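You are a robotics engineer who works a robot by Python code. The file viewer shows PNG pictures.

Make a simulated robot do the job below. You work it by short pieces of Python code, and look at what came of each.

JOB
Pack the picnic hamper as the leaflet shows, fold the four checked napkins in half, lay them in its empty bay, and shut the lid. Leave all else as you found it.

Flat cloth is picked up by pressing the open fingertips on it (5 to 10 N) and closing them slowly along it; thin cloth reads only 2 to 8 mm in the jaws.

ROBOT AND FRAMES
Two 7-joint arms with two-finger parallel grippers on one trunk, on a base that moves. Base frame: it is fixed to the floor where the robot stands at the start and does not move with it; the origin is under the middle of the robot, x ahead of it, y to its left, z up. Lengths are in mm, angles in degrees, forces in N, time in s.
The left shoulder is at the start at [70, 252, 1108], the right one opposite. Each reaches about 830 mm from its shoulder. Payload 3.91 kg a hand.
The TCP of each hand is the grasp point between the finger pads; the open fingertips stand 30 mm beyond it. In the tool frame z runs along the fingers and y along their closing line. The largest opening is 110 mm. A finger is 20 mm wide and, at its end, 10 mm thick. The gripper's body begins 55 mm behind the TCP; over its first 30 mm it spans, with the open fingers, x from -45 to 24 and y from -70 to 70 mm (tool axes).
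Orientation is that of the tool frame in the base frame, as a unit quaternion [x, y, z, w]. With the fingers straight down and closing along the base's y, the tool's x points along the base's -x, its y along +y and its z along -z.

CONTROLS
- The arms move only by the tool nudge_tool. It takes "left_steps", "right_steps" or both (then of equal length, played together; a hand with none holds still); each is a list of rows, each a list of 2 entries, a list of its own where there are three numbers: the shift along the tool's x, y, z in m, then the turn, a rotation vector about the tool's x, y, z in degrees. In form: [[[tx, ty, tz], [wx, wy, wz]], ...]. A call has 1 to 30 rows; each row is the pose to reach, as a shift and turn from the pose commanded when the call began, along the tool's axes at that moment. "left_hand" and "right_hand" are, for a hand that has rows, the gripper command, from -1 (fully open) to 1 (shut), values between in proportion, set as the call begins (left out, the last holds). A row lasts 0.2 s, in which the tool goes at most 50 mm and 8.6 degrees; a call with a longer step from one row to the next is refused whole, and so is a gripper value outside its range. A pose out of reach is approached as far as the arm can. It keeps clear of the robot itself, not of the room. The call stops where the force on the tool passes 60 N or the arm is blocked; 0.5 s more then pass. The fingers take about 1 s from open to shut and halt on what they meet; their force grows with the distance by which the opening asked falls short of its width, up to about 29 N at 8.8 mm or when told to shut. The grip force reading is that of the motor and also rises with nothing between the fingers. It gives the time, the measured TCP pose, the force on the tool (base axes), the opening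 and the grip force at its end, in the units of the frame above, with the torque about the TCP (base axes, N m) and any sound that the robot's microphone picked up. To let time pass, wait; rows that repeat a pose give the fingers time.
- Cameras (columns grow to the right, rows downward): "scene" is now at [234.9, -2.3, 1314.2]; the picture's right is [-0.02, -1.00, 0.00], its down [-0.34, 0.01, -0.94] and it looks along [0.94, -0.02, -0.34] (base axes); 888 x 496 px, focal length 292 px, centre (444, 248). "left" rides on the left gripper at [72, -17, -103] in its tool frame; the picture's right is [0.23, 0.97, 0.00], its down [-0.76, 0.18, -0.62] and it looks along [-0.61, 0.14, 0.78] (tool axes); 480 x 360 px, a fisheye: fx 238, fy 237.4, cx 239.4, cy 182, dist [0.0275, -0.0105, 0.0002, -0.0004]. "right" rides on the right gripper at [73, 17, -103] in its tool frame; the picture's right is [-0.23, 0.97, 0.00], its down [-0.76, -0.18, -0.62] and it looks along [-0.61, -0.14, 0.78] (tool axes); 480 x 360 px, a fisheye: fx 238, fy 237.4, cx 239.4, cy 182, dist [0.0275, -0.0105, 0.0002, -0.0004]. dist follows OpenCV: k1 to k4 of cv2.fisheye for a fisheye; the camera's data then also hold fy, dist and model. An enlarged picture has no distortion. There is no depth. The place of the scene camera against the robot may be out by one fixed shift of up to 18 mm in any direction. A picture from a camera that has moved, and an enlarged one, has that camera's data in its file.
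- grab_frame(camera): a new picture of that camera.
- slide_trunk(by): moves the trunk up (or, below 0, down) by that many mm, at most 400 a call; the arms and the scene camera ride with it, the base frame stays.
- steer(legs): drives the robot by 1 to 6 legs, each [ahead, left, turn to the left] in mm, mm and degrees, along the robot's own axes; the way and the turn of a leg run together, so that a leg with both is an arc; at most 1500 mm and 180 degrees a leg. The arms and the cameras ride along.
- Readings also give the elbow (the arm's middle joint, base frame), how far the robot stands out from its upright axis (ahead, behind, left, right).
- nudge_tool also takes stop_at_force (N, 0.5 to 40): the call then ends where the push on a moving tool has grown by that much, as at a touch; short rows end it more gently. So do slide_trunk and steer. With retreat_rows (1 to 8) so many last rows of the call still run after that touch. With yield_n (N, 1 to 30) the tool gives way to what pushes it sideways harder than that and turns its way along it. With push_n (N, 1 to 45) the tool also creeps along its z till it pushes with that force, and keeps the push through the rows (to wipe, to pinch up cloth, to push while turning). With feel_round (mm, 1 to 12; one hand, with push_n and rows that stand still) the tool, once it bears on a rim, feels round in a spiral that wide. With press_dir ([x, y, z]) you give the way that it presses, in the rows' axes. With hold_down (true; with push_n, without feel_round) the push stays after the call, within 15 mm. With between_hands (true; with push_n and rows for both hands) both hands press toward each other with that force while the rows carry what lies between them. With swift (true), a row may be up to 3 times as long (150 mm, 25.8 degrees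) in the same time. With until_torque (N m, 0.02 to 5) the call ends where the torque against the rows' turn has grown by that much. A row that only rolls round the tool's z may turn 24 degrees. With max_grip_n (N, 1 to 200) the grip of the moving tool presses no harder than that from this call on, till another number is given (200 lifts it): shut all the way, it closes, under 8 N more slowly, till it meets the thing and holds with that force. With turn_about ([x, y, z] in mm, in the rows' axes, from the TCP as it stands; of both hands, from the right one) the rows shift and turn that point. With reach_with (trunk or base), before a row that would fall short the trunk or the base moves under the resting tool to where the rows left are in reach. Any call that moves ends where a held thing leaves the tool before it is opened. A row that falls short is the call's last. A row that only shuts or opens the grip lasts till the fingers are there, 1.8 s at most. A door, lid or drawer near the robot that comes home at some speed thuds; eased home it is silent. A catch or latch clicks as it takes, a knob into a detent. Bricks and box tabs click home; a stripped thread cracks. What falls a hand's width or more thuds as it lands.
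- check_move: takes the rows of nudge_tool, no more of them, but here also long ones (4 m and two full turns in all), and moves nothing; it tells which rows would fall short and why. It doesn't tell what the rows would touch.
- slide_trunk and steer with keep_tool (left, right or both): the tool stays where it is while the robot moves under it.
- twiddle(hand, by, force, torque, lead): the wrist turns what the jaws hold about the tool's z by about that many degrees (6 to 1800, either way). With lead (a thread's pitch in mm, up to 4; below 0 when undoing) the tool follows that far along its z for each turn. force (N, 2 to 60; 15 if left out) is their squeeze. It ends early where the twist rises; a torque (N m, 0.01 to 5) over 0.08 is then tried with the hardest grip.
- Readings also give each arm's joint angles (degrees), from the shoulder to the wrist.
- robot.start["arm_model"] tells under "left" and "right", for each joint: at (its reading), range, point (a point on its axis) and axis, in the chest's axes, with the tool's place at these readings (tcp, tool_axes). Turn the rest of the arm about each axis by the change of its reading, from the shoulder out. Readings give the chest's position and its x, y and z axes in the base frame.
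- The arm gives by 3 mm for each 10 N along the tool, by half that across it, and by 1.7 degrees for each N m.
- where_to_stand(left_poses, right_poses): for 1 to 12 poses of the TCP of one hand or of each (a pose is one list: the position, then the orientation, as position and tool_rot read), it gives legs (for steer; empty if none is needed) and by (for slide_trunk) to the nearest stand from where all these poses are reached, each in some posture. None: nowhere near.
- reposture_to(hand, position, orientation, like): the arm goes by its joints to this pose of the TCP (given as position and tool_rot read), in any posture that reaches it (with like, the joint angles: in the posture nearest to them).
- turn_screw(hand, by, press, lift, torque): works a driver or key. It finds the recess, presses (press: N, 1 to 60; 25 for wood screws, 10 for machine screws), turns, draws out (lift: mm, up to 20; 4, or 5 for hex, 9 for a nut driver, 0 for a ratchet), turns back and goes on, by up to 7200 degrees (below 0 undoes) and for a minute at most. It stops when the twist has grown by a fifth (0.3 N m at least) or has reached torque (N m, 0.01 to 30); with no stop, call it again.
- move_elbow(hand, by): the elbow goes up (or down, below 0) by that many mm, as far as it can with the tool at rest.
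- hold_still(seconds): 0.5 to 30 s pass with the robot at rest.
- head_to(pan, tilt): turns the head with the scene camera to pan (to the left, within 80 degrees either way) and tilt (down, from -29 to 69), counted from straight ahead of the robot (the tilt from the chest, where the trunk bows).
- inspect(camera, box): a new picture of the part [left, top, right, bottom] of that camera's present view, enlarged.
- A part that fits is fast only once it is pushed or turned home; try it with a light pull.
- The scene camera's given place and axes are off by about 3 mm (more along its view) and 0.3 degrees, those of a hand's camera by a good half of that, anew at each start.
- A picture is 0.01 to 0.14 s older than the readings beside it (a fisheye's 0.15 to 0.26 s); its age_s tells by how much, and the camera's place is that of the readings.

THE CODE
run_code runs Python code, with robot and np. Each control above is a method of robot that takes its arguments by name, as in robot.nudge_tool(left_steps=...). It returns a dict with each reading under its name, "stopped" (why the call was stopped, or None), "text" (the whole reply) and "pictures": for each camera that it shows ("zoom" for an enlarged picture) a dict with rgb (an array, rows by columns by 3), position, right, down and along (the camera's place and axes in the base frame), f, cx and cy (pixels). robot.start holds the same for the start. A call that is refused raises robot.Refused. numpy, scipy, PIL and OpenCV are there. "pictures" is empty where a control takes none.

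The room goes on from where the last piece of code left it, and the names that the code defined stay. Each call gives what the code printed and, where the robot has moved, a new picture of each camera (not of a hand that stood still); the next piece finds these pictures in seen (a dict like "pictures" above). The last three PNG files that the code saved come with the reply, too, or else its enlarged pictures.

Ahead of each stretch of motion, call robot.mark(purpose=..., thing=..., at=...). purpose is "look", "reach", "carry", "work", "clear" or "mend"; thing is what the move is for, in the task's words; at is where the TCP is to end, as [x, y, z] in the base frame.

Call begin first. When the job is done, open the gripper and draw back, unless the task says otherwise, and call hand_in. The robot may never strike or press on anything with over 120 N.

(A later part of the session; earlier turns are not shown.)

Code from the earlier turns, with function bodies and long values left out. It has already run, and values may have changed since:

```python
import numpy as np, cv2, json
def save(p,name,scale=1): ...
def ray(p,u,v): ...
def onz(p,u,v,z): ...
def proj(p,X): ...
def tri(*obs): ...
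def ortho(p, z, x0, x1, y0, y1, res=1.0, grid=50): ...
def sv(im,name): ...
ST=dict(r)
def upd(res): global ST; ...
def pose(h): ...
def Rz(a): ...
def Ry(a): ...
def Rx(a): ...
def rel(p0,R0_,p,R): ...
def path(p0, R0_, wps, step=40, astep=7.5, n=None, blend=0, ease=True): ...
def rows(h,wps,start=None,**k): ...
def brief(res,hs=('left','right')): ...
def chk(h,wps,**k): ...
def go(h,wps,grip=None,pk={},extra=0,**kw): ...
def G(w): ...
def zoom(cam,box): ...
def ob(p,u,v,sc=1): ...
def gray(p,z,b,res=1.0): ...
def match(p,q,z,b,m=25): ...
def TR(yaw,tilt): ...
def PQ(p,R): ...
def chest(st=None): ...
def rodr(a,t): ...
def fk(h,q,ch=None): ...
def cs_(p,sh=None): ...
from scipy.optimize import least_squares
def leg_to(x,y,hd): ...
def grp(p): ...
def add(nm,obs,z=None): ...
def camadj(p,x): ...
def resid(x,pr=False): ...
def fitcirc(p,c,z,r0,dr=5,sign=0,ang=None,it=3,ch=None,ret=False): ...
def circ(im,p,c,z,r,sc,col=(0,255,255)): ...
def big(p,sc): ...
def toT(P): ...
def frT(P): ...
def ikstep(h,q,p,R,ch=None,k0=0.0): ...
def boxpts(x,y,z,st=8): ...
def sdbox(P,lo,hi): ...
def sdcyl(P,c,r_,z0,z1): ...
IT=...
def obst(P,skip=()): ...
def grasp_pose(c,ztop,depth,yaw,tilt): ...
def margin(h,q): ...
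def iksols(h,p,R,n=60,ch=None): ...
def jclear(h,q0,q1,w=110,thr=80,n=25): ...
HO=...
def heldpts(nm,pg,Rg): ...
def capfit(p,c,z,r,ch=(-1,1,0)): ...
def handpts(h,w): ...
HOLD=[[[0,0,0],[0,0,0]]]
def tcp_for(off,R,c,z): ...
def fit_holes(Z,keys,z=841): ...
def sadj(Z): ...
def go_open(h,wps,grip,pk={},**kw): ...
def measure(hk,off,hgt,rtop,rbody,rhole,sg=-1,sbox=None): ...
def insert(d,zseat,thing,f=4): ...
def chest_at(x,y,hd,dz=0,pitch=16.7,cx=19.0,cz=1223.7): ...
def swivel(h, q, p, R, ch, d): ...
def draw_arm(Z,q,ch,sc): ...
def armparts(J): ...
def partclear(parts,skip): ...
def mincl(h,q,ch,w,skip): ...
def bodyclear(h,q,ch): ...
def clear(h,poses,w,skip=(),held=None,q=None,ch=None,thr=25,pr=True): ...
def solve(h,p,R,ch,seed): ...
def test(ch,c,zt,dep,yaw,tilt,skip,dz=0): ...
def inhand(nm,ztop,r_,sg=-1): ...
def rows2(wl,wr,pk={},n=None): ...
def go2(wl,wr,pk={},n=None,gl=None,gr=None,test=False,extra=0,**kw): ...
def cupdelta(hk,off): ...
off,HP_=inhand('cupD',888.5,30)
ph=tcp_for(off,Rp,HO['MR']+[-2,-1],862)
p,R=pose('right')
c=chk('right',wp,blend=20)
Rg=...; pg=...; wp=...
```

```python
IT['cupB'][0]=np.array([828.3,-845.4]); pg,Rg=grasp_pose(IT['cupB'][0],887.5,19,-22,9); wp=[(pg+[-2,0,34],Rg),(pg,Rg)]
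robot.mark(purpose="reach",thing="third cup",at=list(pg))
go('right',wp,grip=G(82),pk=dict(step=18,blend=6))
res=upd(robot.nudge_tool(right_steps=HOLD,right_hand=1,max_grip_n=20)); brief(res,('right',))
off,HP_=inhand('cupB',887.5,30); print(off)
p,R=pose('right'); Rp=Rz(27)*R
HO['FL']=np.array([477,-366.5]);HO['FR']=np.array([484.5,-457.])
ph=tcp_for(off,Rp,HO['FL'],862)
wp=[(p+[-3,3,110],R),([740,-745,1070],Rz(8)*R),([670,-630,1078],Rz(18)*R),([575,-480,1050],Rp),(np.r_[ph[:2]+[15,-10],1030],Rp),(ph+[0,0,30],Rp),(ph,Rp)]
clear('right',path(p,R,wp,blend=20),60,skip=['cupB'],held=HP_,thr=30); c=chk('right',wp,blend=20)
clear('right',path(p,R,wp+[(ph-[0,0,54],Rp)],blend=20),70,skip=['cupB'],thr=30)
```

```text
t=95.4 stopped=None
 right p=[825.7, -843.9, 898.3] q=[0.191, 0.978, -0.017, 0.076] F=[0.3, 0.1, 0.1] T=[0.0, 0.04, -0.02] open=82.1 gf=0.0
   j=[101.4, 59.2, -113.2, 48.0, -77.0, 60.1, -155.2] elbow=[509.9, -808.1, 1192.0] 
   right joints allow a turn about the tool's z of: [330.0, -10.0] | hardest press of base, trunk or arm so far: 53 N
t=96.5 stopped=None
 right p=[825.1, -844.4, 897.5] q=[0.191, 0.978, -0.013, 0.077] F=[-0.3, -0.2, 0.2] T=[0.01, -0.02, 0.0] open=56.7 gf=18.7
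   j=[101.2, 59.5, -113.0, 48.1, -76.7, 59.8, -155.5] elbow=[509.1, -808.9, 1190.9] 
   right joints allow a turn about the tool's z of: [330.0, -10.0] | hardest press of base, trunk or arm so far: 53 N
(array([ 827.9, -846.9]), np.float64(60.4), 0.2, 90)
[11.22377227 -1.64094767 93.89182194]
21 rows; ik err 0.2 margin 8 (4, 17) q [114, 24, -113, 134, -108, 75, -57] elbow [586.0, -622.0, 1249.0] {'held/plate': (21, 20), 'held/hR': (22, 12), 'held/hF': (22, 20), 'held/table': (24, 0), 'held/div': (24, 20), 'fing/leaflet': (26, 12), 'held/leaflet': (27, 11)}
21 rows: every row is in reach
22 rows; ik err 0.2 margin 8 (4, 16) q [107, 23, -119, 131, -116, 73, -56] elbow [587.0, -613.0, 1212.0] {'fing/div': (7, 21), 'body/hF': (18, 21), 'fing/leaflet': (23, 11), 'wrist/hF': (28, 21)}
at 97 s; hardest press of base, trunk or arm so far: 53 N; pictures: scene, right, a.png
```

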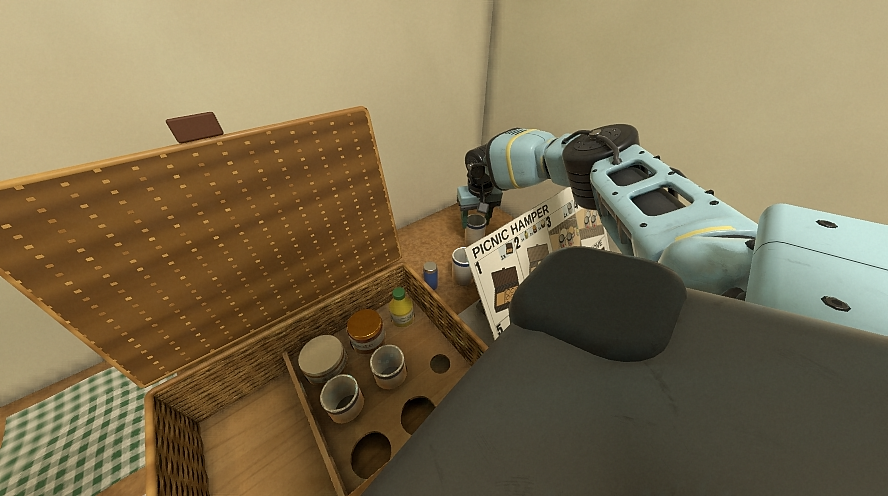

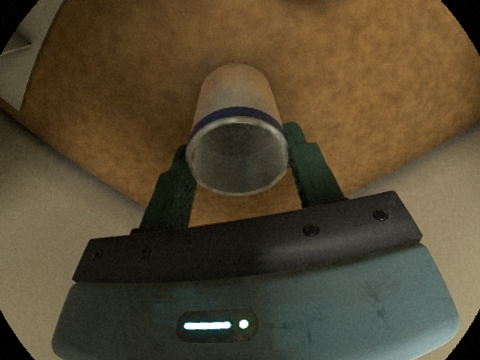

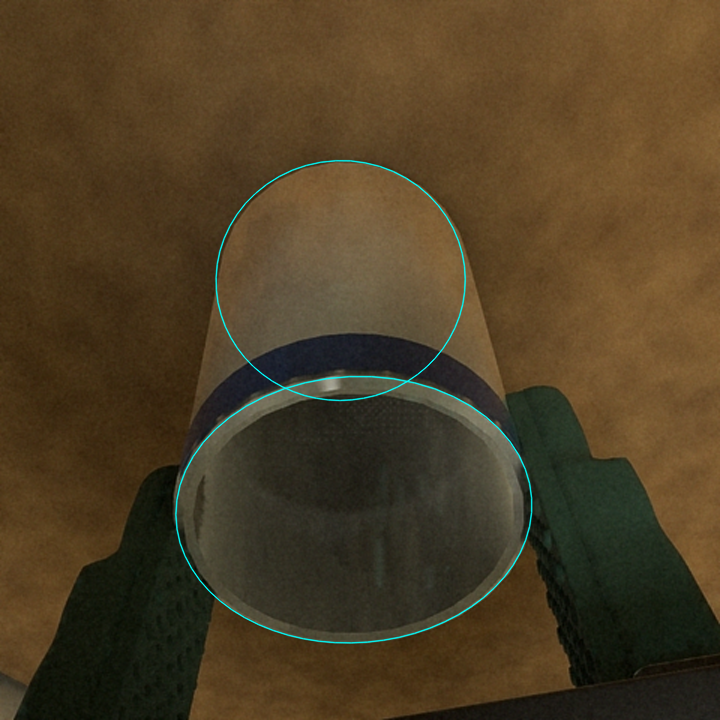

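```python
robot.mark(purpose="carry",thing="third cup to the front left hole",at=list(ph))
go('right',wp,pk=dict(blend=20,step=38))
d=cupdelta('FL',off)
```

```text
t=101.3 stopped=None
 right p=[475.3, -363.4, 955.3] q=[-0.04, 0.996, 0.003, 0.077] F=[0.3, 0.6, -0.4] T=[-0.07, 0.05, -0.02] open=56.7 gf=18.3
   j=[115.9, 23.2, -114.8, 133.6, -106.4, 73.5, -57.0] elbow=[586.0, -616.1, 1258.1] 
   right joints allow a turn about the tool's z of: [240.0, -120.0] | hardest press of base, trunk or arm so far: 53 N
model [ 478.8 -364.8  860.8] top (array([ 477.5, -364.1]), np.float64(59.7), 0.15, 90) hole (array([ 495.6, -363.7]), np.float64(89.2), 0.82, 56)
base (array([ 478.4, -363.9]), np.float64(60.1), 0.1, 60) delta [ 6.6 -0.7]
at 101 s; hardest press of base, trunk or arm so far: 53 N; pictures: scene, right, a.png, b.png
```

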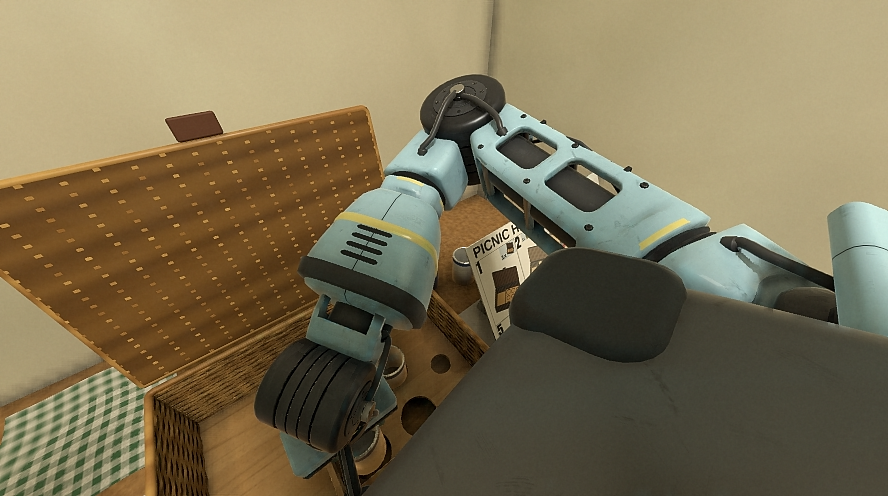

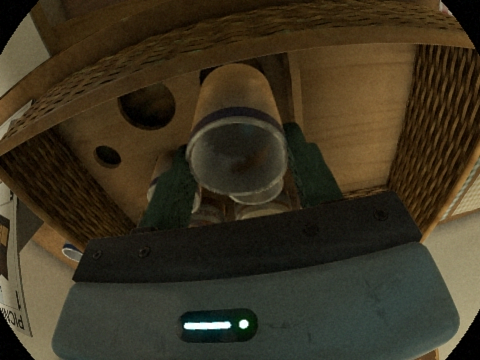

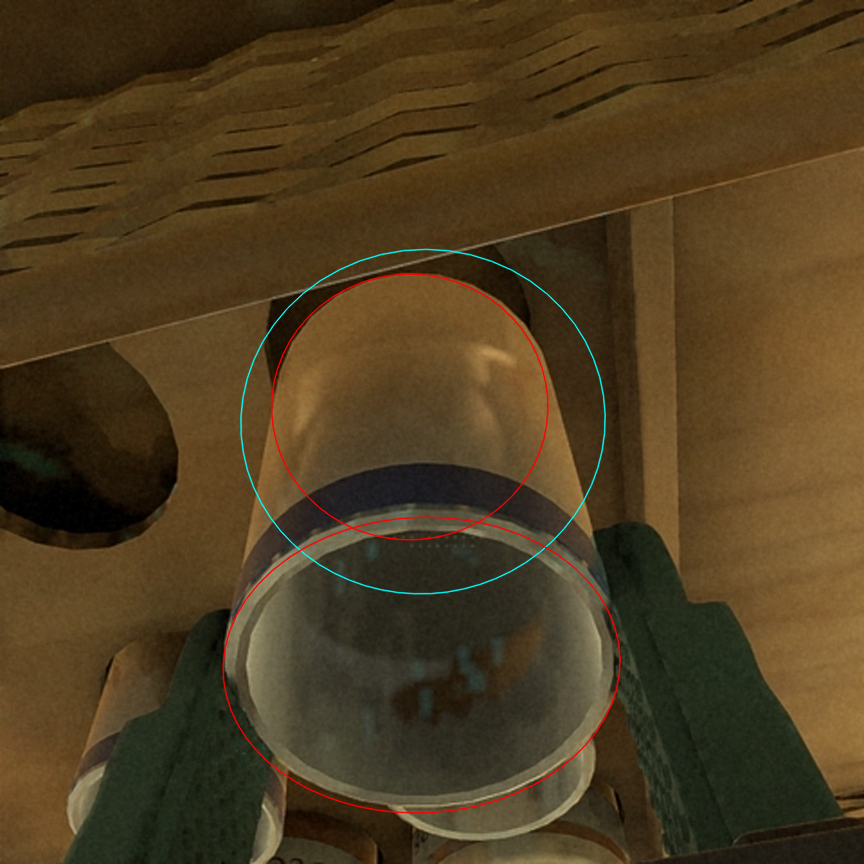

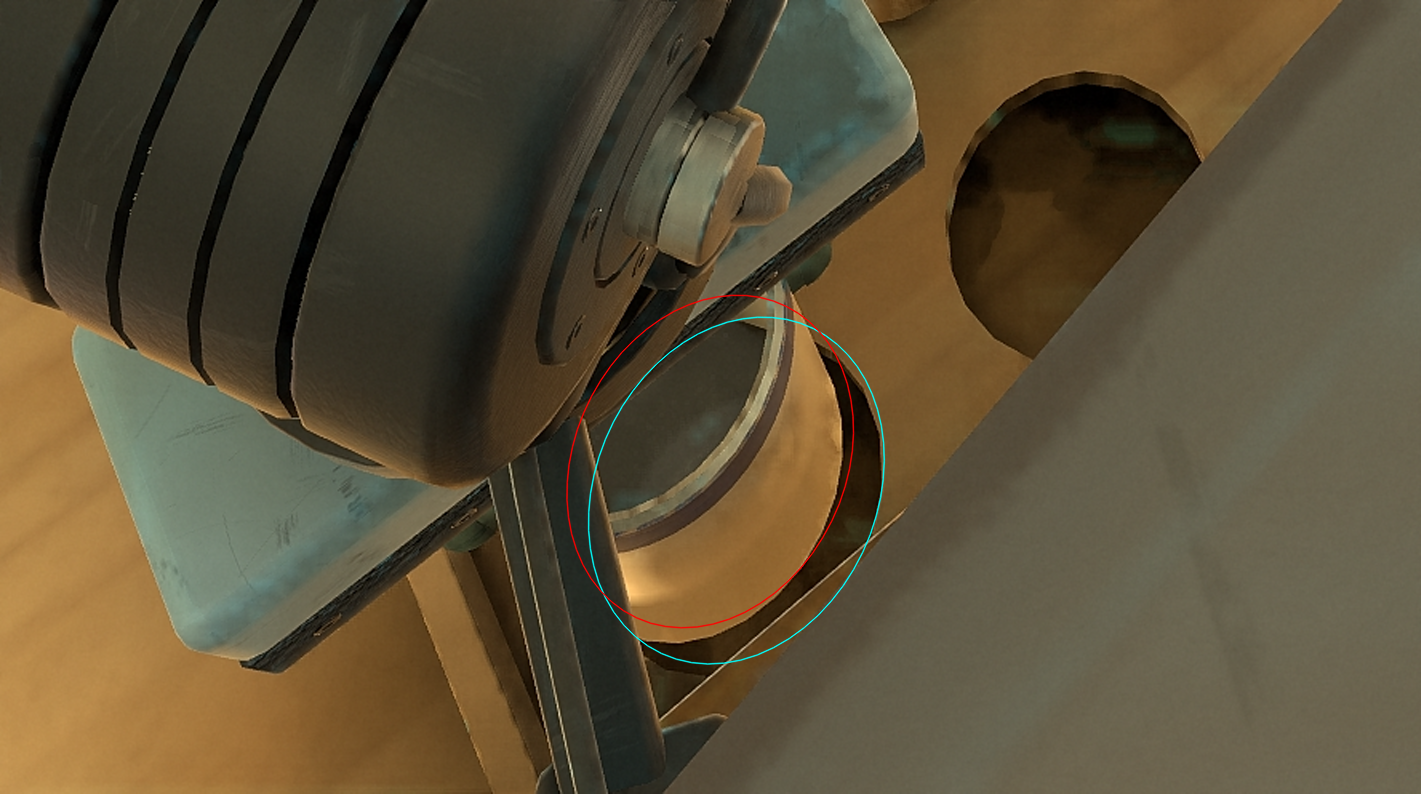

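```python
Zg=zoom('right',[150,20,330,210])
def fitpts(Z,uvs,sc,z,r_,c0):
    E=np.array([onz(Z,(u+0.5)/sc-0.5,(v+0.5)/sc-0.5,z)[:2] for u,v in uvs]); f=least_squares(lambda x:np.linalg.norm(E-x,axis=1)-r_,c0); return f.x.round(1),f.fun.round(1)
print(fitpts(Zg,[(272,300),(265,345),(270,378),(497,246),(517,272),(529,312)],1.8,841,31.8,HO['FL']))
Zh=zoom('right',[80,60,200,180])
print('FR',fitcirc(Zh,HO['FR'],841,31.8,5,1,ang=np.arange(-20,140,3)),'S',fitcirc(Zh,HO['S'],841,19.7,6,1,ang=np.arange(60,300,3)))
sv(ortho(Zh,841,440,580,-570,-410,0.25,20),'a.png'); sv(ortho(Zg,841,430,530,-420,-310,0.15,10),'b.png')
```

```text
(array([ 475.3, -365.4]), array([ 0.2, -0.3, -0.8,  0.5,  0.1, -1.3]))
FR (array([ 479.2, -453.5]), np.float64(61.6), 0.11, 54) S (array([ 539.7, -536.8]), np.float64(39.5), 0.87, 80)
at 101 s; hardest press of base, trunk or arm so far: 53 N; pictures: a.png, b.png
```

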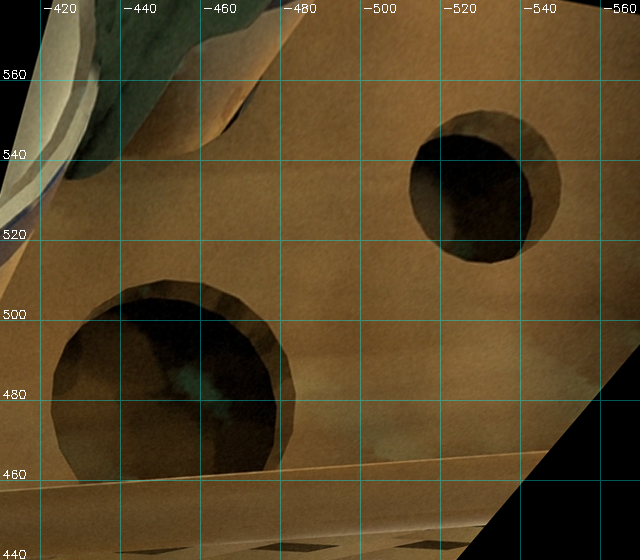

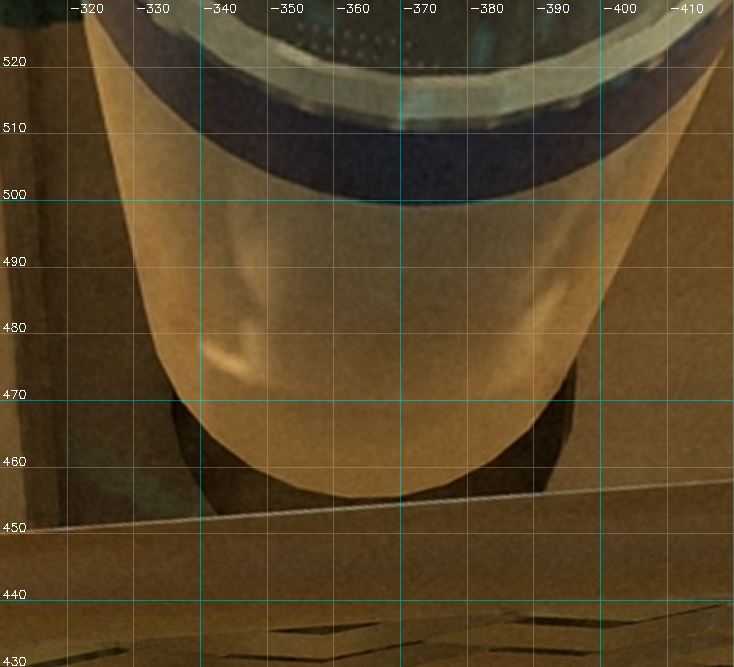

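```python
res=insert([-2.6,-2.1],900,"third cup into its hole",4)
```

```text
t=104.5 stopped=stopped in row 12 (right hand): the force on the tool changed by as much as was asked; the commanded pose now lies on the row's line, as far along as the tool got
 right p=[472.5, -366.0, 902.0] q=[-0.04, 0.996, 0.002, 0.077] F=[-0.1, 0.3, 0.2] T=[-0.03, 0.02, 0.0] open=56.5 gf=18.2
   j=[109.2, 21.5, -120.3, 130.4, -115.6, 71.2, -54.9] elbow=[588.1, -607.0, 1222.0] 
   right joints allow a turn about the tool's z of: [260.0, -140.0] | hardest press of base, trunk or arm so far: 53 N | stopped in row 12 (right hand): the force on the tool changed by as much as was asked; the commanded pose now lies on the row's line, as far along as the tool got
at 104 s; hardest press of base, trunk or arm so far: 53 N; pictures: scene, right
```

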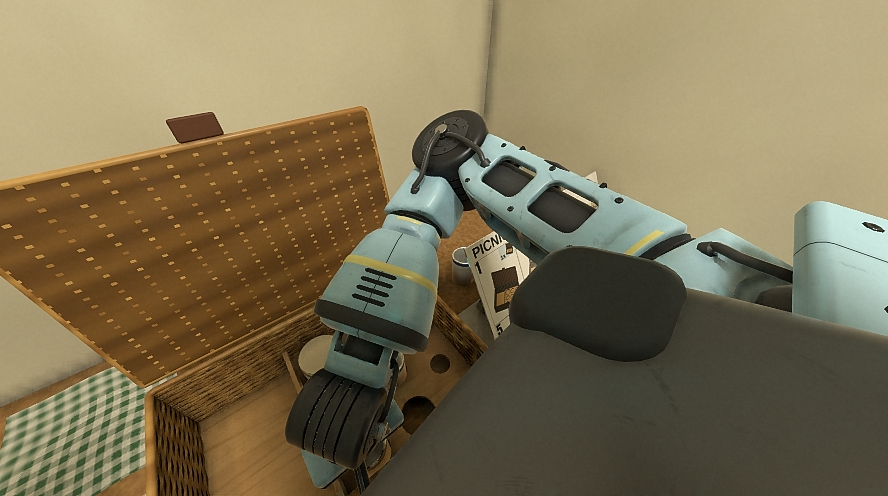

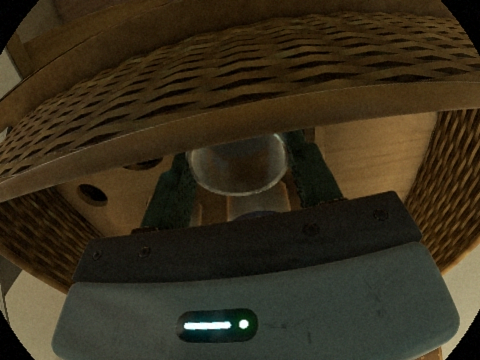

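```python
IT['cupB'][0]=HO['FL'].copy(); IT['cupB'][2]=893.5
p,R=pose('right')
for yaw,tilt in((-15,0),(-15,-6),(-15,-10),(-5,-8)):
    pg,Rg=grasp_pose([727,-729],887.5,19,yaw,tilt); print(yaw,tilt)
    wp=[(p+[0,0,70],R),([570,-450,1025],TR(3,4)),([665,-600,1045],TR(-5,0)),([715,-705,1015],Rg),(pg+[0,3,62],Rg),(pg,Rg)]
    q=clear('right',path(p,R,wp,blend=20),80,skip=['cupB','cupA'],thr=35)
```

```text
-15 0
17 rows; ik err 0.1 margin 9 (4, 2) q [113, 68, -123, 86, -85, 64, -134] elbow [474.0, -846.0, 1222.0] {'fore2/leaflet': (14, 16), 'cam/leaflet': (23, 13), 'fing/div': (24, 0), 'fing/salt': (24, 16), 'body/leaflet': (28, 7), 'fing/leaflet': (28, 8), 'fing/hF': (34, 0), 'body/lid': (34, 11)}
-15 -6
17 rows; ik err 0.1 margin 9 (4, 2) q [111, 65, -122, 79, -78, 68, -140] elbow [487.0, -834.0, 1219.0] {'fore2/leaflet': (23, 16), 'fing/div': (24, 0), 'fing/salt': (24, 15), 'body/leaflet': (28, 7), 'fing/leaflet': (29, 8), 'fing/hF': (34, 0), 'body/lid': (34, 11)}
-15 -10
17 rows; ik err 0.1 margin 9 (4, 1) q [110, 63, -121, 75, -74, 72, -144] elbow [496.0, -824.0, 1216.0] {'fing/div': (24, 0), 'fing/salt': (24, 15), 'body/leaflet': (28, 7), 'fing/leaflet': (29, 8), 'fore2/leaflet': (29, 16), 'fing/hF': (34, 0), 'body/lid': (34, 11)}
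-5 -8
17 rows; ik err 0.1 margin 9 (4, 2) q [111, 63, -122, 77, -77, 71, -151] elbow [494.0, -827.0, 1218.0] {'fing/salt': (23, 16), 'fing/div': (24, 0), 'fore2/leaflet': (27, 16), 'body/leaflet': (28, 7), 'fing/leaflet': (29, 8), 'body/lid': (31, 11), 'fing/hF': (34, 0)}
at 104 s; hardest press of base, trunk or arm so far: 53 N; pictures: none, as the robot has not moved
```

```python
pg,Rg=grasp_pose([727,-729],887.5,19,-15,-9)
wp=[(p+[0,0,70],R),([575,-450,1025],TR(3,4)),([670,-600,1045],TR(-5,-2)),([718,-705,1015],Rg),(pg+[0,3,62],Rg)]
q=clear('right',path(p,R,wp,blend=20),72,skip=['cupB'],thr=35); c=chk('right',wp,blend=20)
if 'every row' in c['text']:
    robot.mark(purpose="clear",thing="third cup, then on to the fourth cup",at=list(wp[-1][0]))
    go_open('right',wp,G(72),pk=dict(blend=20))
    Za=zoom('right',[160,50,320,210]); ft=fitcirc(Za,[727,-729],887.5,30,8,-1); print(ft)
    im=big(Za,1.2)
    for z,r_ in((887.5,30),(803,30)): circ(im,Za,ft[0],z,r_,1.2)
    sv(im,'a.png')
    IT['cupA'][0]=ft[0]; pg,Rg=grasp_pose(IT['cupA'][0],887.5,19,-15,-9); wp=[(pg+[0,0,34],Rg),(pg,Rg)]
    clear('right',path(*pose('right'),wp,step=18,blend=6),82,skip=['cupA'],thr=45)
```

```text
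16 rows; ik err 0.1 margin 10 (4, 2) q [118, 66, -120, 80, -76, 79, -140] elbow [482.0, -838.0, 1238.0] {'body/lid': (22, 11), 'fing/div': (24, 0), 'body/leaflet': (29, 8), 'fing/leaflet': (32, 8), 'fing/hF': (34, 0), 'body/hF': (34, 0)}
16 rows: every row is in reach
t=108.5 stopped=None
 right p=[730.7, -726.4, 959.7] q=[0.13, 0.988, 0.011, -0.078] F=[-0.2, 0.5, -0.6] T=[-0.06, -0.01, 0.01] open=71.6 gf=0.0
   j=[117.0, 66.2, -118.5, 79.8, -76.0, 79.3, -140.3] elbow=[482.9, -838.0, 1236.1] 
   right joints allow a turn about the tool's z of: [310.0, -30.0] | hardest press of base, trunk or arm so far: 53 N
(array([ 725.6, -729.6]), np.float64(59.2), 0.08, 90)
5 rows; ik err 0.1 margin 27 (3, 4) q [110, 64, -120, 76, -75, 71, -142] elbow [492.0, -829.0, 1215.0] {'fing/salt': (24, 4), 'fore2/leaflet': (26, 4), 'cam/leaflet': (43, 0)}
at 109 s; hardest press of base, trunk or arm so far: 53 N; pictures: scene, right, a.png
```

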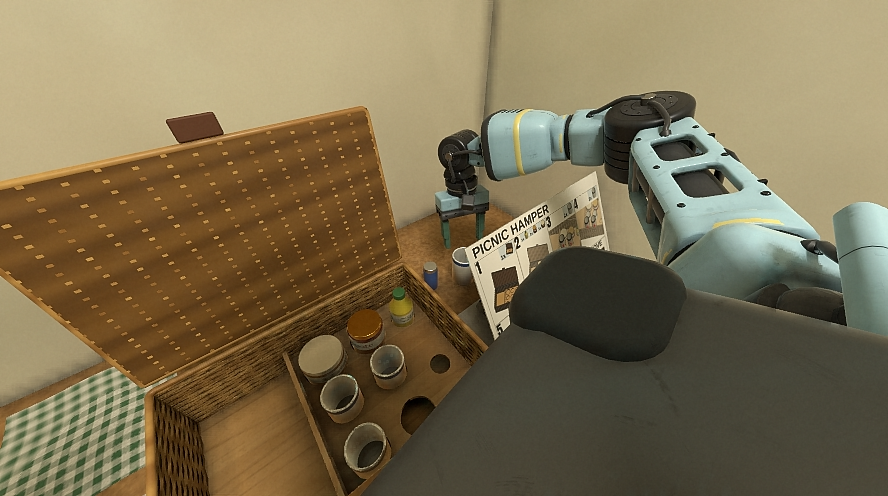

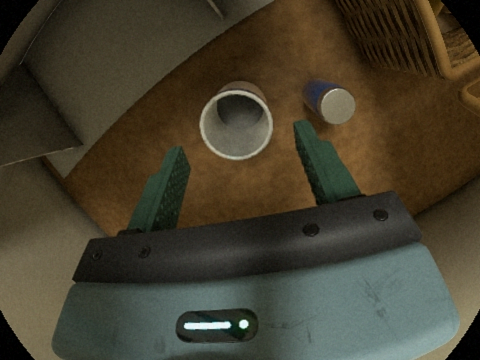

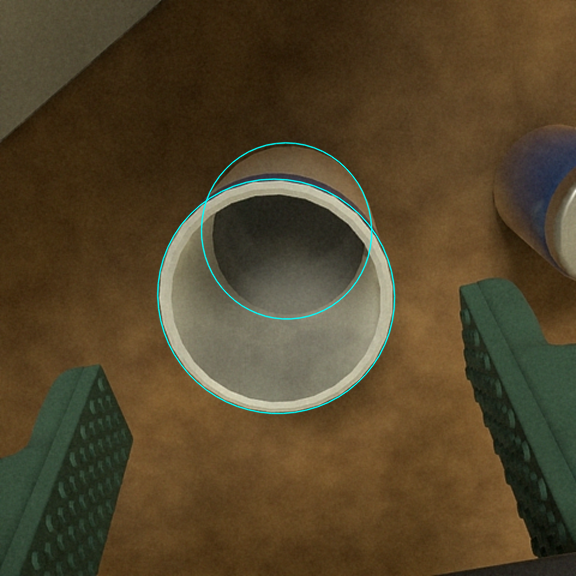

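```python
IT['cupA'][0]=np.array([726.3,-729.9]); pg,Rg=grasp_pose(IT['cupA'][0],886.5,19,-15,-9); wp=[(pg+[0,0,34],Rg),(pg,Rg)]
robot.mark(purpose="reach",thing="fourth cup",at=list(pg))
go('right',wp,grip=G(82),pk=dict(step=18,blend=6))
res=upd(robot.nudge_tool(right_steps=HOLD,right_hand=1,max_grip_n=20)); brief(res,('right',))
Zsalt=zoom('right',[300,70,400,170]); print('salt',fitcirc(Zsalt,IT['salt'][0],877,16,6,-1))
off,HP_=inhand('cupA',886.5,30); print(off)
p,R=pose('right'); Rp=Rz(20)*R
HO['FR']=np.array([483.5,-456.5])
ph=tcp_for(off,Rp,HO['FR'],862)
wp=[(p+[-3,0,120],R),([690,-660,1072],Rz(8)*R),([640,-560,1072],Rz(15)*R),([545,-480,1045],Rp),(np.r_[ph[:2]+[8,0],1015],Rp),(ph,Rp)]
clear('right',path(p,R,wp,blend=20),60,skip=['cupA'],held=HP_,thr=30); c=chk('right',wp,blend=20)
clear('right',path(p,R,wp+[(ph-[0,0,54],Rp)],blend=20),70,skip=['cupA'],thr=30)
```

```text
t=110.0 stopped=None
 right p=[730.3, -730.7, 897.3] q=[0.131, 0.988, 0.01, -0.078] F=[-0.1, 0.6, -0.5] T=[-0.07, 0.0, 0.0] open=81.5 gf=0.1
   j=[110.6, 63.5, -121.4, 76.0, -74.7, 70.7, -142.6] elbow=[494.1, -827.0, 1216.9] 
   right joints allow a turn about the tool's z of: [320.0, -30.0] | hardest press of base, trunk or arm so far: 53 N
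t=111.8 stopped=None
 right p=[730.2, -730.6, 897.3] q=[0.131, 0.988, 0.01, -0.078] F=[-0.1, 0.7, -0.5] T=[-0.07, -0.02, 0.01] open=59.2 gf=17.1
   j=[110.5, 63.6, -121.4, 76.0, -74.7, 70.7, -142.6] elbow=[494.1, -827.0, 1216.9] 
   right joints allow a turn about the tool's z of: [320.0, -30.0] | hardest press of base, trunk or arm so far: 53 N
salt (array([ 751.3, -644. ]), np.float64(32.0), 0.07, 90)
(array([ 726.6, -730.9]), np.float64(60.0), 0.1, 90)
[-11.43357135  -1.16383562  93.66674401]
16 rows; ik err 0.2 margin 10 (4, 14) q [118, 44, -120, 134, -89, 68, -85] elbow [554.0, -736.0, 1258.0] {'held/hF': (21, 15), 'held/plate': (21, 15), 'held/table': (24, 0), 'held/hR': (24, 9)}
16 rows: every row is in reach
17 rows; ik err 0.2 margin 10 (4, 13) q [112, 42, -123, 130, -97, 64, -84] elbow [562.0, -725.0, 1228.0] {'fing/cupB': (12, 16), 'fing/leaflet': (28, 8)}
at 112 s; hardest press of base, trunk or arm so far: 53 N; pictures: scene, right, a.png
```

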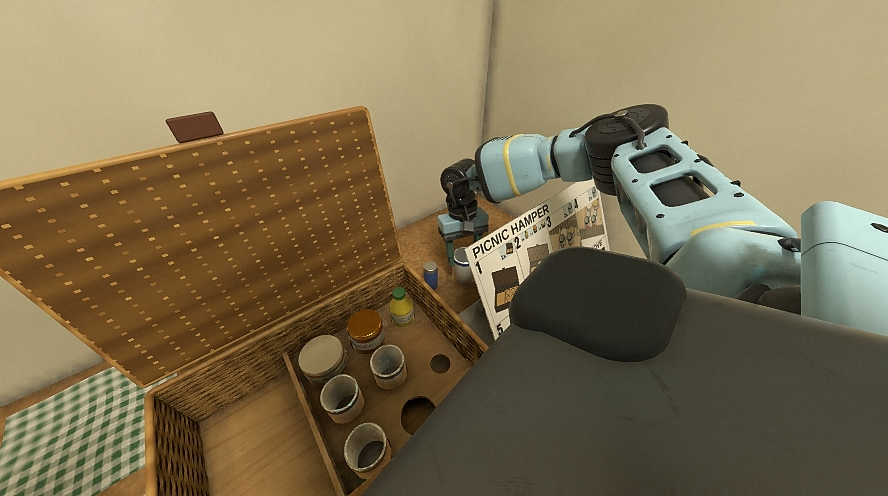

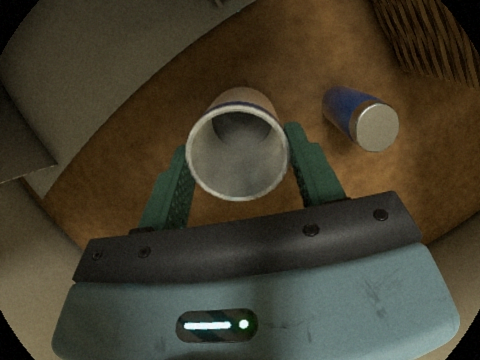

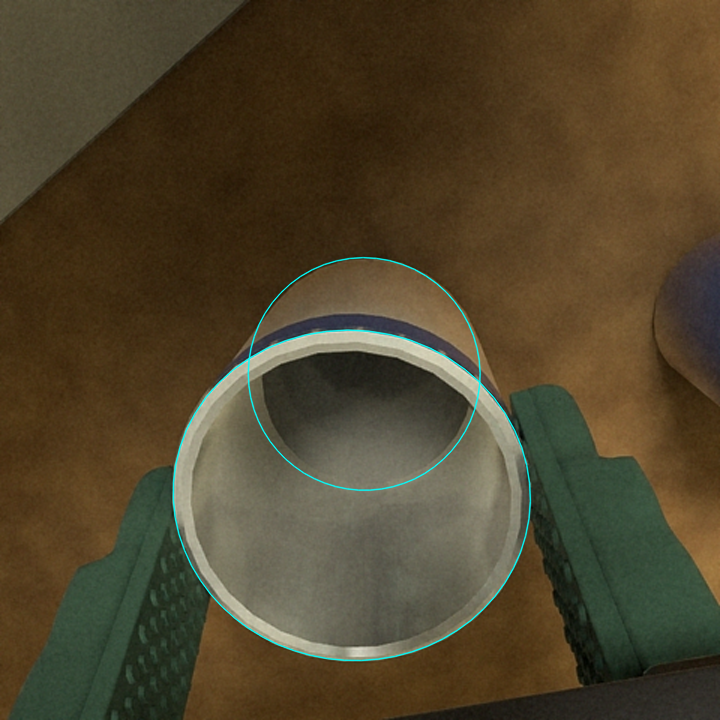

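```python
ph=tcp_for(off,Rp,HO['FR']+[7,0],872)
wp=[(p+[-3,0,120],R),([690,-660,1072],Rz(8)*R),([640,-560,1072],Rz(15)*R),([550,-480,1045],Rp),(np.r_[ph[:2]+[6,0],1018],Rp),(ph,Rp)]
clear('right',path(p,R,wp,blend=20),60,skip=['cupA'],held=HP_,thr=30)
robot.mark(purpose="carry",thing="fourth cup to the front right hole",at=list(ph))
go('right',wp,pk=dict(blend=20,step=38))
d=cupdelta('FR',off)
```

```text
15 rows; ik err 0.2 margin 11 (4, 13) q [120, 45, -119, 133, -87, 69, -87] elbow [552.0, -739.0, 1264.0] {'held/table': (25, 0), 'held/hR': (25, 9), 'held/cupD': (26, 13), 'held/hF': (28, 14), 'fing/leaflet': (29, 8)}
t=115.4 stopped=None
 right p=[491.8, -456.1, 965.7] q=[-0.045, 0.996, -0.003, -0.078] F=[-0.5, 0.3, -1.4] T=[-0.04, -0.06, 0.0] open=59.2 gf=17.2
   j=[119.0, 45.2, -118.5, 133.2, -87.2, 69.1, -86.7] elbow=[551.8, -739.9, 1262.9] 
   right joints allow a turn about the tool's z of: [260.0, -80.0] | hardest press of base, trunk or arm so far: 53 N
model [ 488.6 -457.5  871.4] top (array([ 487.8, -457.4]), np.float64(59.1), 0.15, 90) hole (array([ 482. , -456.8]), np.float64(62.0), 0.07, 56)
base (array([ 489.8, -457. ]), np.float64(61.8), 0.1, 60) delta [-6.2  0.3]
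at 115 s; hardest press of base, trunk or arm so far: 53 N; pictures: scene, right, a.png, b.png
```

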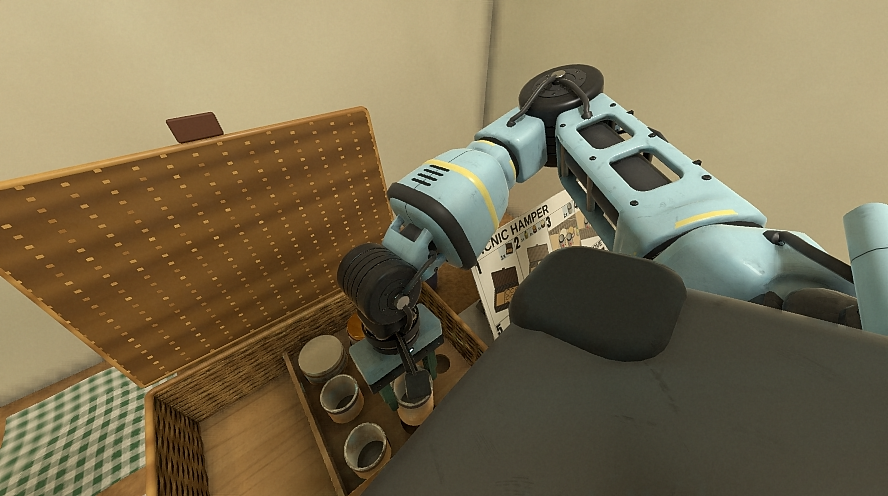

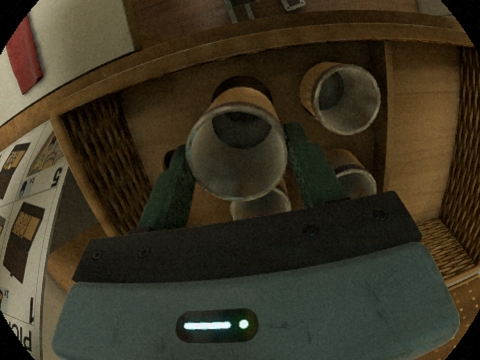

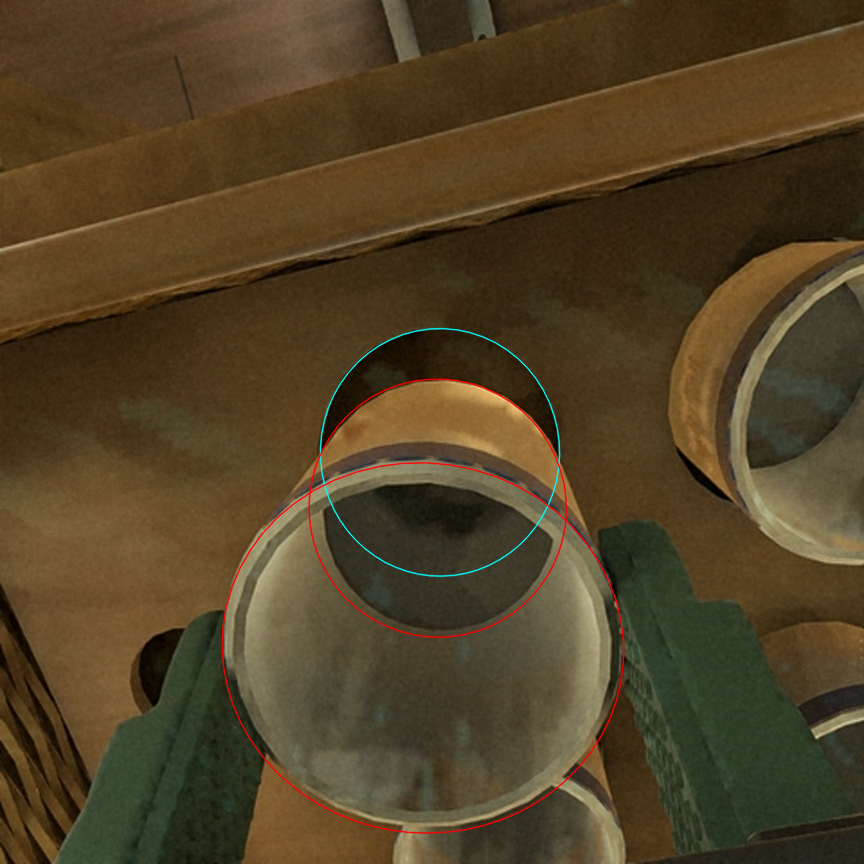

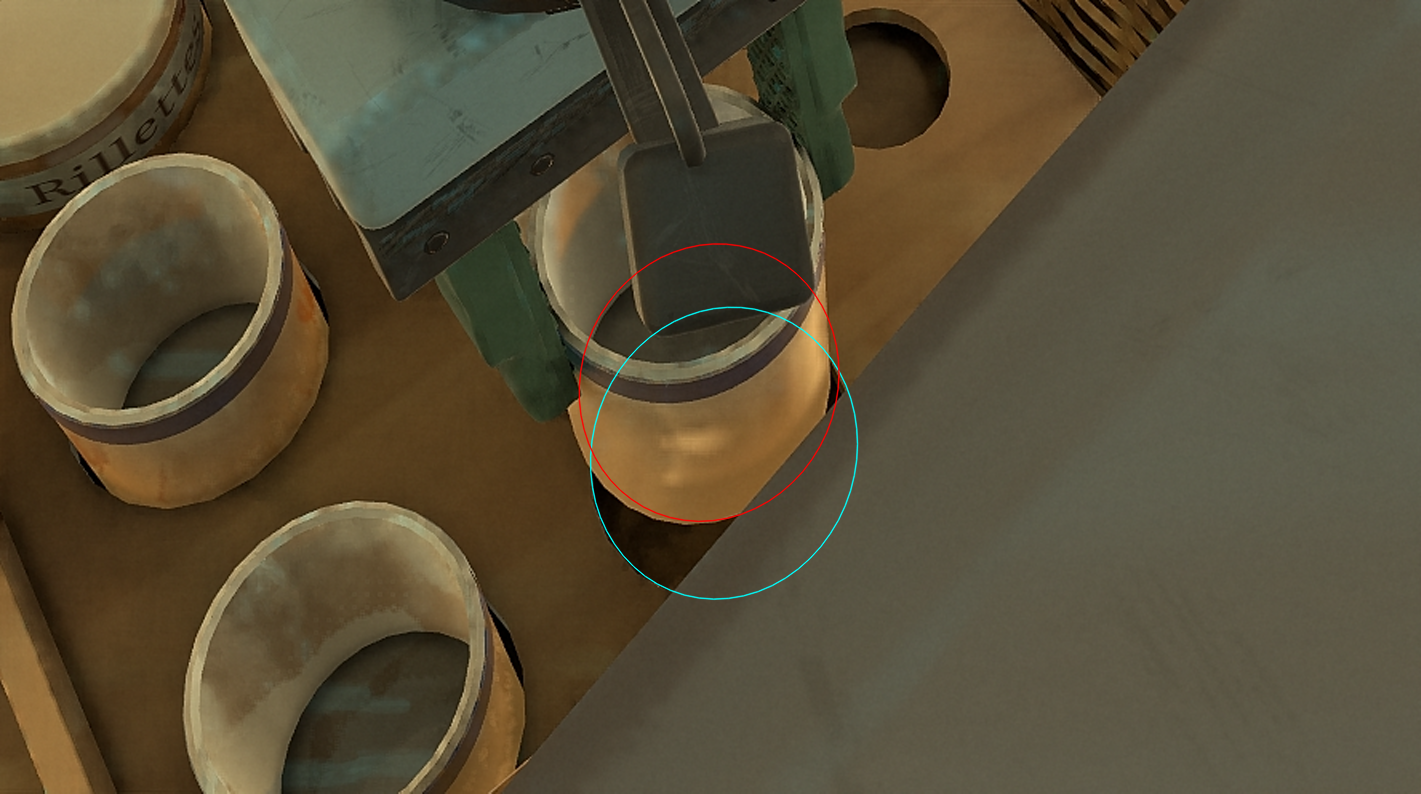

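```python
res=insert([-5.9,-0.4],901,"fourth cup into its hole",4)
IT['cupA'][0]=HO['FR'].copy(); IT['cupA'][2]=893.5
IT['salt'][0]=np.array([751,-643.5]); HO['S']=np.array([540.5,-538.])
p,R=pose('right')
for yaw,tilt,yaw2 in((-20,-5,-85),(-30,0,-85),(-40,5,-85),(-30,5,-60),(5,-5,-45),(-85,5,-85),(-70,10,-85)):
    pg,Rg=grasp_pose(IT['salt'][0],877,20,yaw,tilt); print(yaw,tilt,yaw2)
    wp=[(p+[0,0,70],R),([580,-500,1025],TR(0,0)),([670,-630,1040],TR(yaw/2,0)),([725,-680,1000],Rg),(pg+[0,-8,62],Rg),(pg,Rg)]
    q=clear('right',path(p,R,wp,blend=20),56,skip=['cupA','salt'],thr=25)
    pp,Rp=grasp_pose(HO['S'],882,20,yaw2,tilt)
    q=clear('right',[(pp+[0,0,100],Rp),(pp,Rp)],42,skip=['salt'],q=q,thr=25)
```

```text
t=118.8 stopped=stopped in row 13 (right hand): the force on the tool changed by as much as was asked; the commanded pose now lies on the row's line, as far along as the tool got
 right p=[486.6, -456.6, 902.2] q=[-0.044, 0.996, -0.005, -0.078] F=[0.3, 0.2, -1.0] T=[-0.04, 0.03, 0.01] open=59.0 gf=16.8
   j=[111.5, 42.5, -123.1, 130.2, -97.3, 64.1, -84.0] elbow=[560.9, -725.9, 1227.1] 
   right joints allow a turn about the tool's z of: [260.0, -90.0] | hardest press of base, trunk or arm so far: 53 N | stopped in row 13 (right hand): the force on the tool changed by as much as was asked; the commanded pose now lies on the row's line, as far along as the tool got
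-20 -5 -85
15 rows; ik err 0.2 margin 10 (4, 1) q [110, 54, -122, 78, -77, 65, -126] elbow [529.0, -785.0, 1216.0] {'body/lid': (2, 14), 'fing/leaflet': (16, 6), 'body/leaflet': (18, 6), 'body/hR': (18, 14), 'body/hB': (18, 14), 'fing/cupB': (23, 0)}
2 rows; ik err 0.0 margin 7 (4, 0) q [115, 62, -130, 131, -108, 59, -9] elbow [496.0, -824.0, 1227.0] {'body/hR': (-1, 1), 'fore2/leaflet': (4, 1), 'wrist/hR': (16, 1), 'fing/hR': (18, 1), 'fing/plate': (20, 1), 'wrist/leaflet': (22, 1)}
-30 0 -85
15 rows; ik err 0.2 margin 10 (4, 1) q [111, 56, -123, 83, -83, 61, -110] elbow [522.0, -793.0, 1220.0] {'body/lid': (0, 14), 'fing/leaflet': (15, 6), 'body/leaflet': (18, 6), 'body/hR': (22, 14), 'body/hB': (22, 14), 'cam/lid': (22, 14), 'fing/cupB': (23, 0)}
2 rows; ik err 0.0 margin 8 (4, 0) q [114, 59, -128, 131, -109, 64, -5] elbow [510.0, -809.0, 1227.0] {'body/hR': (2, 1), 'fore2/leaflet': (4, 1), 'fing/plate': (21, 1), 'wrist/hR': (21, 1)}
-40 5 -85
16 rows; ik err 0.2 margin 10 (4, 1) q [112, 56, -124, 87, -90, 60, -94] elbow [521.0, -796.0, 1224.0] {'body/lid': (-1, 14), 'cam/lid': (14, 15), 'body/leaflet': (17, 6), 'fing/leaflet': (18, 6), 'wrist/lid': (19, 15), 'fore2/lid': (20, 15), 'cam/hR': (21, 15), 'fing/cupB': (23, 0)}
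2 rows; ik err 0.0 margin 8 (4, 0) q [113, 55, -127, 130, -109, 69, -2] elbow [524.0, -792.0, 1226.0] {'body/hR': (6, 1), 'fore2/leaflet': (6, 1), 'fing/plate': (20, 1)}
-30 5 -60
15 rows; ik err 0.1 margin 10 (4, 1) q [112, 57, -124, 88, -91, 60, -104] elbow [519.0, -798.0, 1223.0] {'body/lid': (-6, 14), 'fing/leaflet': (15, 6), 'body/hR': (15, 14), 'body/hB': (15, 14), 'body/leaflet': (18, 6), 'cam/hR': (21, 14), 'wrist/lid': (21, 14), 'fing/cupB': (23, 0), 'fore2/lid': (23, 14)}
2 rows; ik err 0.0 margin 7 (4, 0) q [113, 56, -128, 132, -112, 68, -25] elbow [521.0, -795.0, 1225.0] {'body/hR': (3, 1), 'fore2/leaflet': (9, 1), 'fing/hR': (12, 1), 'fing/plate': (20, 1), 'body/hF': (24, 1)}
5 -5 -45
15 rows; ik err 0.2 margin 10 (4, 1) q [109, 53, -122, 78, -78, 66, -150] elbow [531.0, -781.0, 1216.0] {'body/lid': (5, 14), 'body/hR': (6, 14), 'body/hB': (6, 14), 'fing/leaflet': (19, 6), 'body/leaflet': (20, 6), 'fing/cupB': (23, 0)}
2 rows; ik err 0.0 margin 10 (4, 0) q [114, 61, -128, 129, -103, 60, -52] elbow [502.0, -818.0, 1227.0] {'fore2/leaflet': (-3, 1), 'body/hR': (-2, 1), 'body/leaflet': (-2, 1), 'fing/hR': (-1, 1), 'wrist/hR': (17, 1), 'fing/plate': (20, 1), 'wrist/leaflet': (23, 1)}
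-85 5 -85
20 rows; ik err 0.2 margin 10 (4, 1) q [112, 54, -125, 84, -87, 64, -51] elbow [530.0, -783.0, 1224.0] {'cam/lid': (-7, 19), 'fing/leaflet': (10, 7), 'fore2/lid': (10, 19), 'wrist/lid': (12, 19), 'body/leaflet': (16, 6), 'cam/hB': (21, 19), 'fing/cupB': (23, 0), 'cam/hR': (23, 19)}
2 rows; ik err 0.0 margin 8 (4, 0) q [115, 55, -129, 130, -109, 67, -2] elbow [526.0, -789.0, 1232.0] {'body/hR': (6, 1), 'fore2/leaflet': (7, 1), 'fing/plate': (20, 1)}
-70 10 -85
18 rows; ik err 0.2 margin 10 (4, 1) q [112, 53, -125, 87, -94, 65, -59] elbow [532.0, -781.0, 1226.0] {'cam/lid': (-7, 17), 'fore2/lid': (-1, 17), 'wrist/lid': (1, 17), 'cam/hB': (11, 17), 'fing/leaflet': (15, 7), 'cam/hR': (15, 17), 'body/lid': (16, 17), 'body/leaflet': (17, 6), 'fing/cupB': (23, 0)}
2 rows; ik err 0.0 margin 9 (4, 0) q [113, 51, -128, 129, -108, 72, 1] elbow [538.0, -771.0, 1229.0] {'body/hR': (9, 1), 'fore2/leaflet': (11, 1), 'fing/plate': (19, 1), 'fing/hR': (24, 1)}
at 119 s; hardest press of base, trunk or arm so far: 53 N; pictures: scene, right
```

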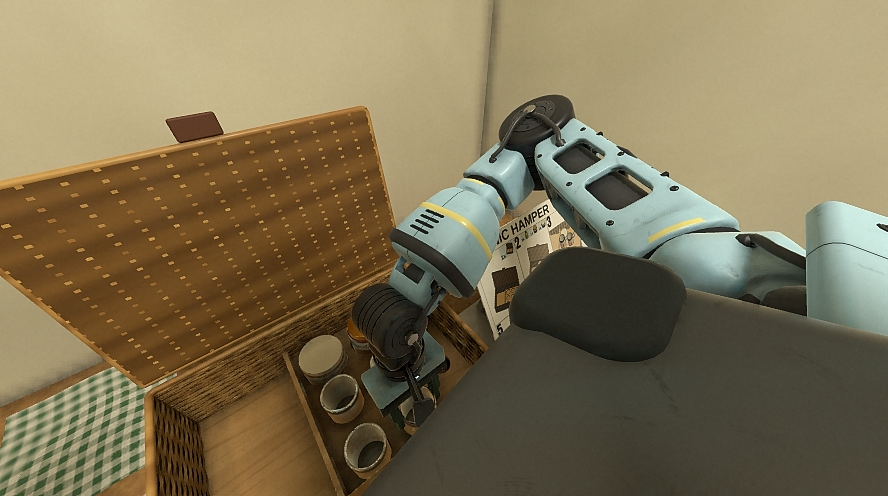

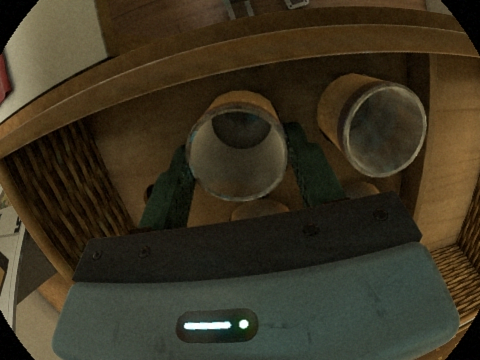

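```python
qn=np.array(ST['right_joint angles'])
def static(p_,R_,w,skip,seed,h='right',ch=None):
    q,e=solve(h,p_,R_,ch,seed); J=fk(h,q,ch)[2]
    parts={k:(R_.apply(v)+p_,0) for k,v in handpts(h,w).items()}; parts.update(armparts(J)); o=partclear(parts,skip)
    o={k:v for k,v in o.items() if k[1] not in('plate','table','floor')}
    k=min(o,key=o.get); return round(o[k]),k[0]+'/'+k[1],round(margin(h,q)),round(e)
qa=np.array([112, 56, -124, 87, -90, 60, -94.])
for tilt in(0,8,15,22):
    print('tilt',tilt)
    for yaw in(20,5,-25,-35,-45,-55):
        pg,Rg=grasp_pose(IT['salt'][0],877,16,yaw,tilt); print('   pick',yaw,static(pg,Rg,50,['salt'],qa))
    for yaw in(-70,-85,-100):
        pp,Rp=grasp_pose(HO['S'],882,16,yaw,tilt); print('   place',yaw,static(pp,Rp,42,['salt'],qn))
```

```text
tilt 0
   pick 20 (-2, 'body/lid', 12, 0)
   pick 5 (5, 'body/lid', 25, 0)
   pick -25 (-1, 'body/lid', 25, 0)
   pick -35 (4, 'body/lid', 25, 0)
   pick -45 (8, 'cam/lid', 25, 0)
   pick -55 (-2, 'cam/lid', 24, 0)
   place -70 (5, 'fore2/leaflet', 13, 0)
   place -85 (5, 'fore2/leaflet', 13, 0)
   place -100 (5, 'fore2/leaflet', 13, 0)
tilt 8
   pick 20 (-1, 'body/lid', 17, 0)
   pick 5 (5, 'body/lid', 23, 0)
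   pick -25 (-5, 'body/lid', 22, 0)
   pick -35 (-6, 'body/lid', 22, 0)
   pick -45 (-1, 'body/lid', 22, 0)
   pick -55 (-3, 'cam/lid', 22, 0)
   place -70 (9, 'body/hR', 13, 0)
   place -85 (9, 'fore2/leaflet', 14, 0)
   place -100 (5, 'fore2/leaflet', 15, 0)
tilt 15
   pick 20 (0, 'fore2/leaflet', 21, 0)
   pick 5 (0, 'fore2/leaflet', 20, 0)
   pick -25 (-6, 'body/lid', 19, 0)
   pick -35 (-7, 'body/lid', 19, 0)
   pick -45 (-5, 'body/lid', 19, 0)
   pick -55 (-4, 'body/lid', 19, 0)
   place -70 (13, 'body/hR', 13, 0)
   place -85 (15, 'fore2/leaflet', 16, 0)
   place -100 (10, 'fore2/leaflet', 18, 0)
tilt 22
   pick 20 (-19, 'fore2/leaflet', 19, 0)
   pick 5 (-18, 'fore2/leaflet', 18, 0)
   pick -25 (-7, 'fore2/leaflet', 17, 0)
   pick -35 (-7, 'body/lid', 17, 0)
   pick -45 (-7, 'body/lid', 17, 0)
   pick -55 (-8, 'wrist/lid', 17, 0)
   place -70 (16, 'fing/hR', 14, 0)
   place -85 (22, 'fore2/leaflet', 18, 0)
   place -100 (16, 'fing/hR', 22, 0)
at 119 s; hardest press of base, trunk or arm so far: 53 N; pictures: none, as the robot has not moved
```

```python
Rn=robot.grab_frame(camera='right')['pictures']['right']; p,R=pose('right')
def intool(u,v,x):
    o,d=ray(Rn,u,v);o=R.inv().apply(o-p);d=R.inv().apply(d);return (o+d*(x-o[0])/d[0]).round(1)
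for u,v in((92,238),(75,281),(397,191),(422,238),(53,340),(459,318),(75,287),(425,247)): print((u,v),intool(u,v,24))
Zs=sadj(zoom('scene',[340,290,480,440])); im=big(Zs,2)
def wire(im,Z,p,R,x,y,z,sc,col):
    import itertools
    C=np.array(list(itertools.product(x,y,z)),float);uv=proj(Z,R.apply(C)+p)*sc
    for i in range(8):
        for j in range(i):
            if (C[i]!=C[j]).sum()==1: cv2.line(im,tuple(uv[i].astype(int)),tuple(uv[j].astype(int)),col,1,cv2.LINE_AA)
wire(im,Zs,p,R,(-45,24),(-70,70),(-55,-100),2,(255,0,0)); wire(im,Zs,p,R,(66,100),(1,33),(-96,-130),2,(255,255,0)); sv(im,'a.png')
```

```text
(92, 238) [ 24.  -49.9 -57.5]
(75, 281) [ 24.  -48.7 -75.9]
(397, 191) [ 24.   52.6 -58. ]
(422, 238) [ 24.   51.3 -75.6]
(53, 340) [ 24.  -49.2 -97.1]
(459, 318) [ 24.   51.  -97.9]
(75, 287) [ 24.  -47.5 -78.1]
(425, 247) [ 24.   50.8 -78.3]
at 119 s; hardest press of base, trunk or arm so far: 53 N; pictures: a.png
```

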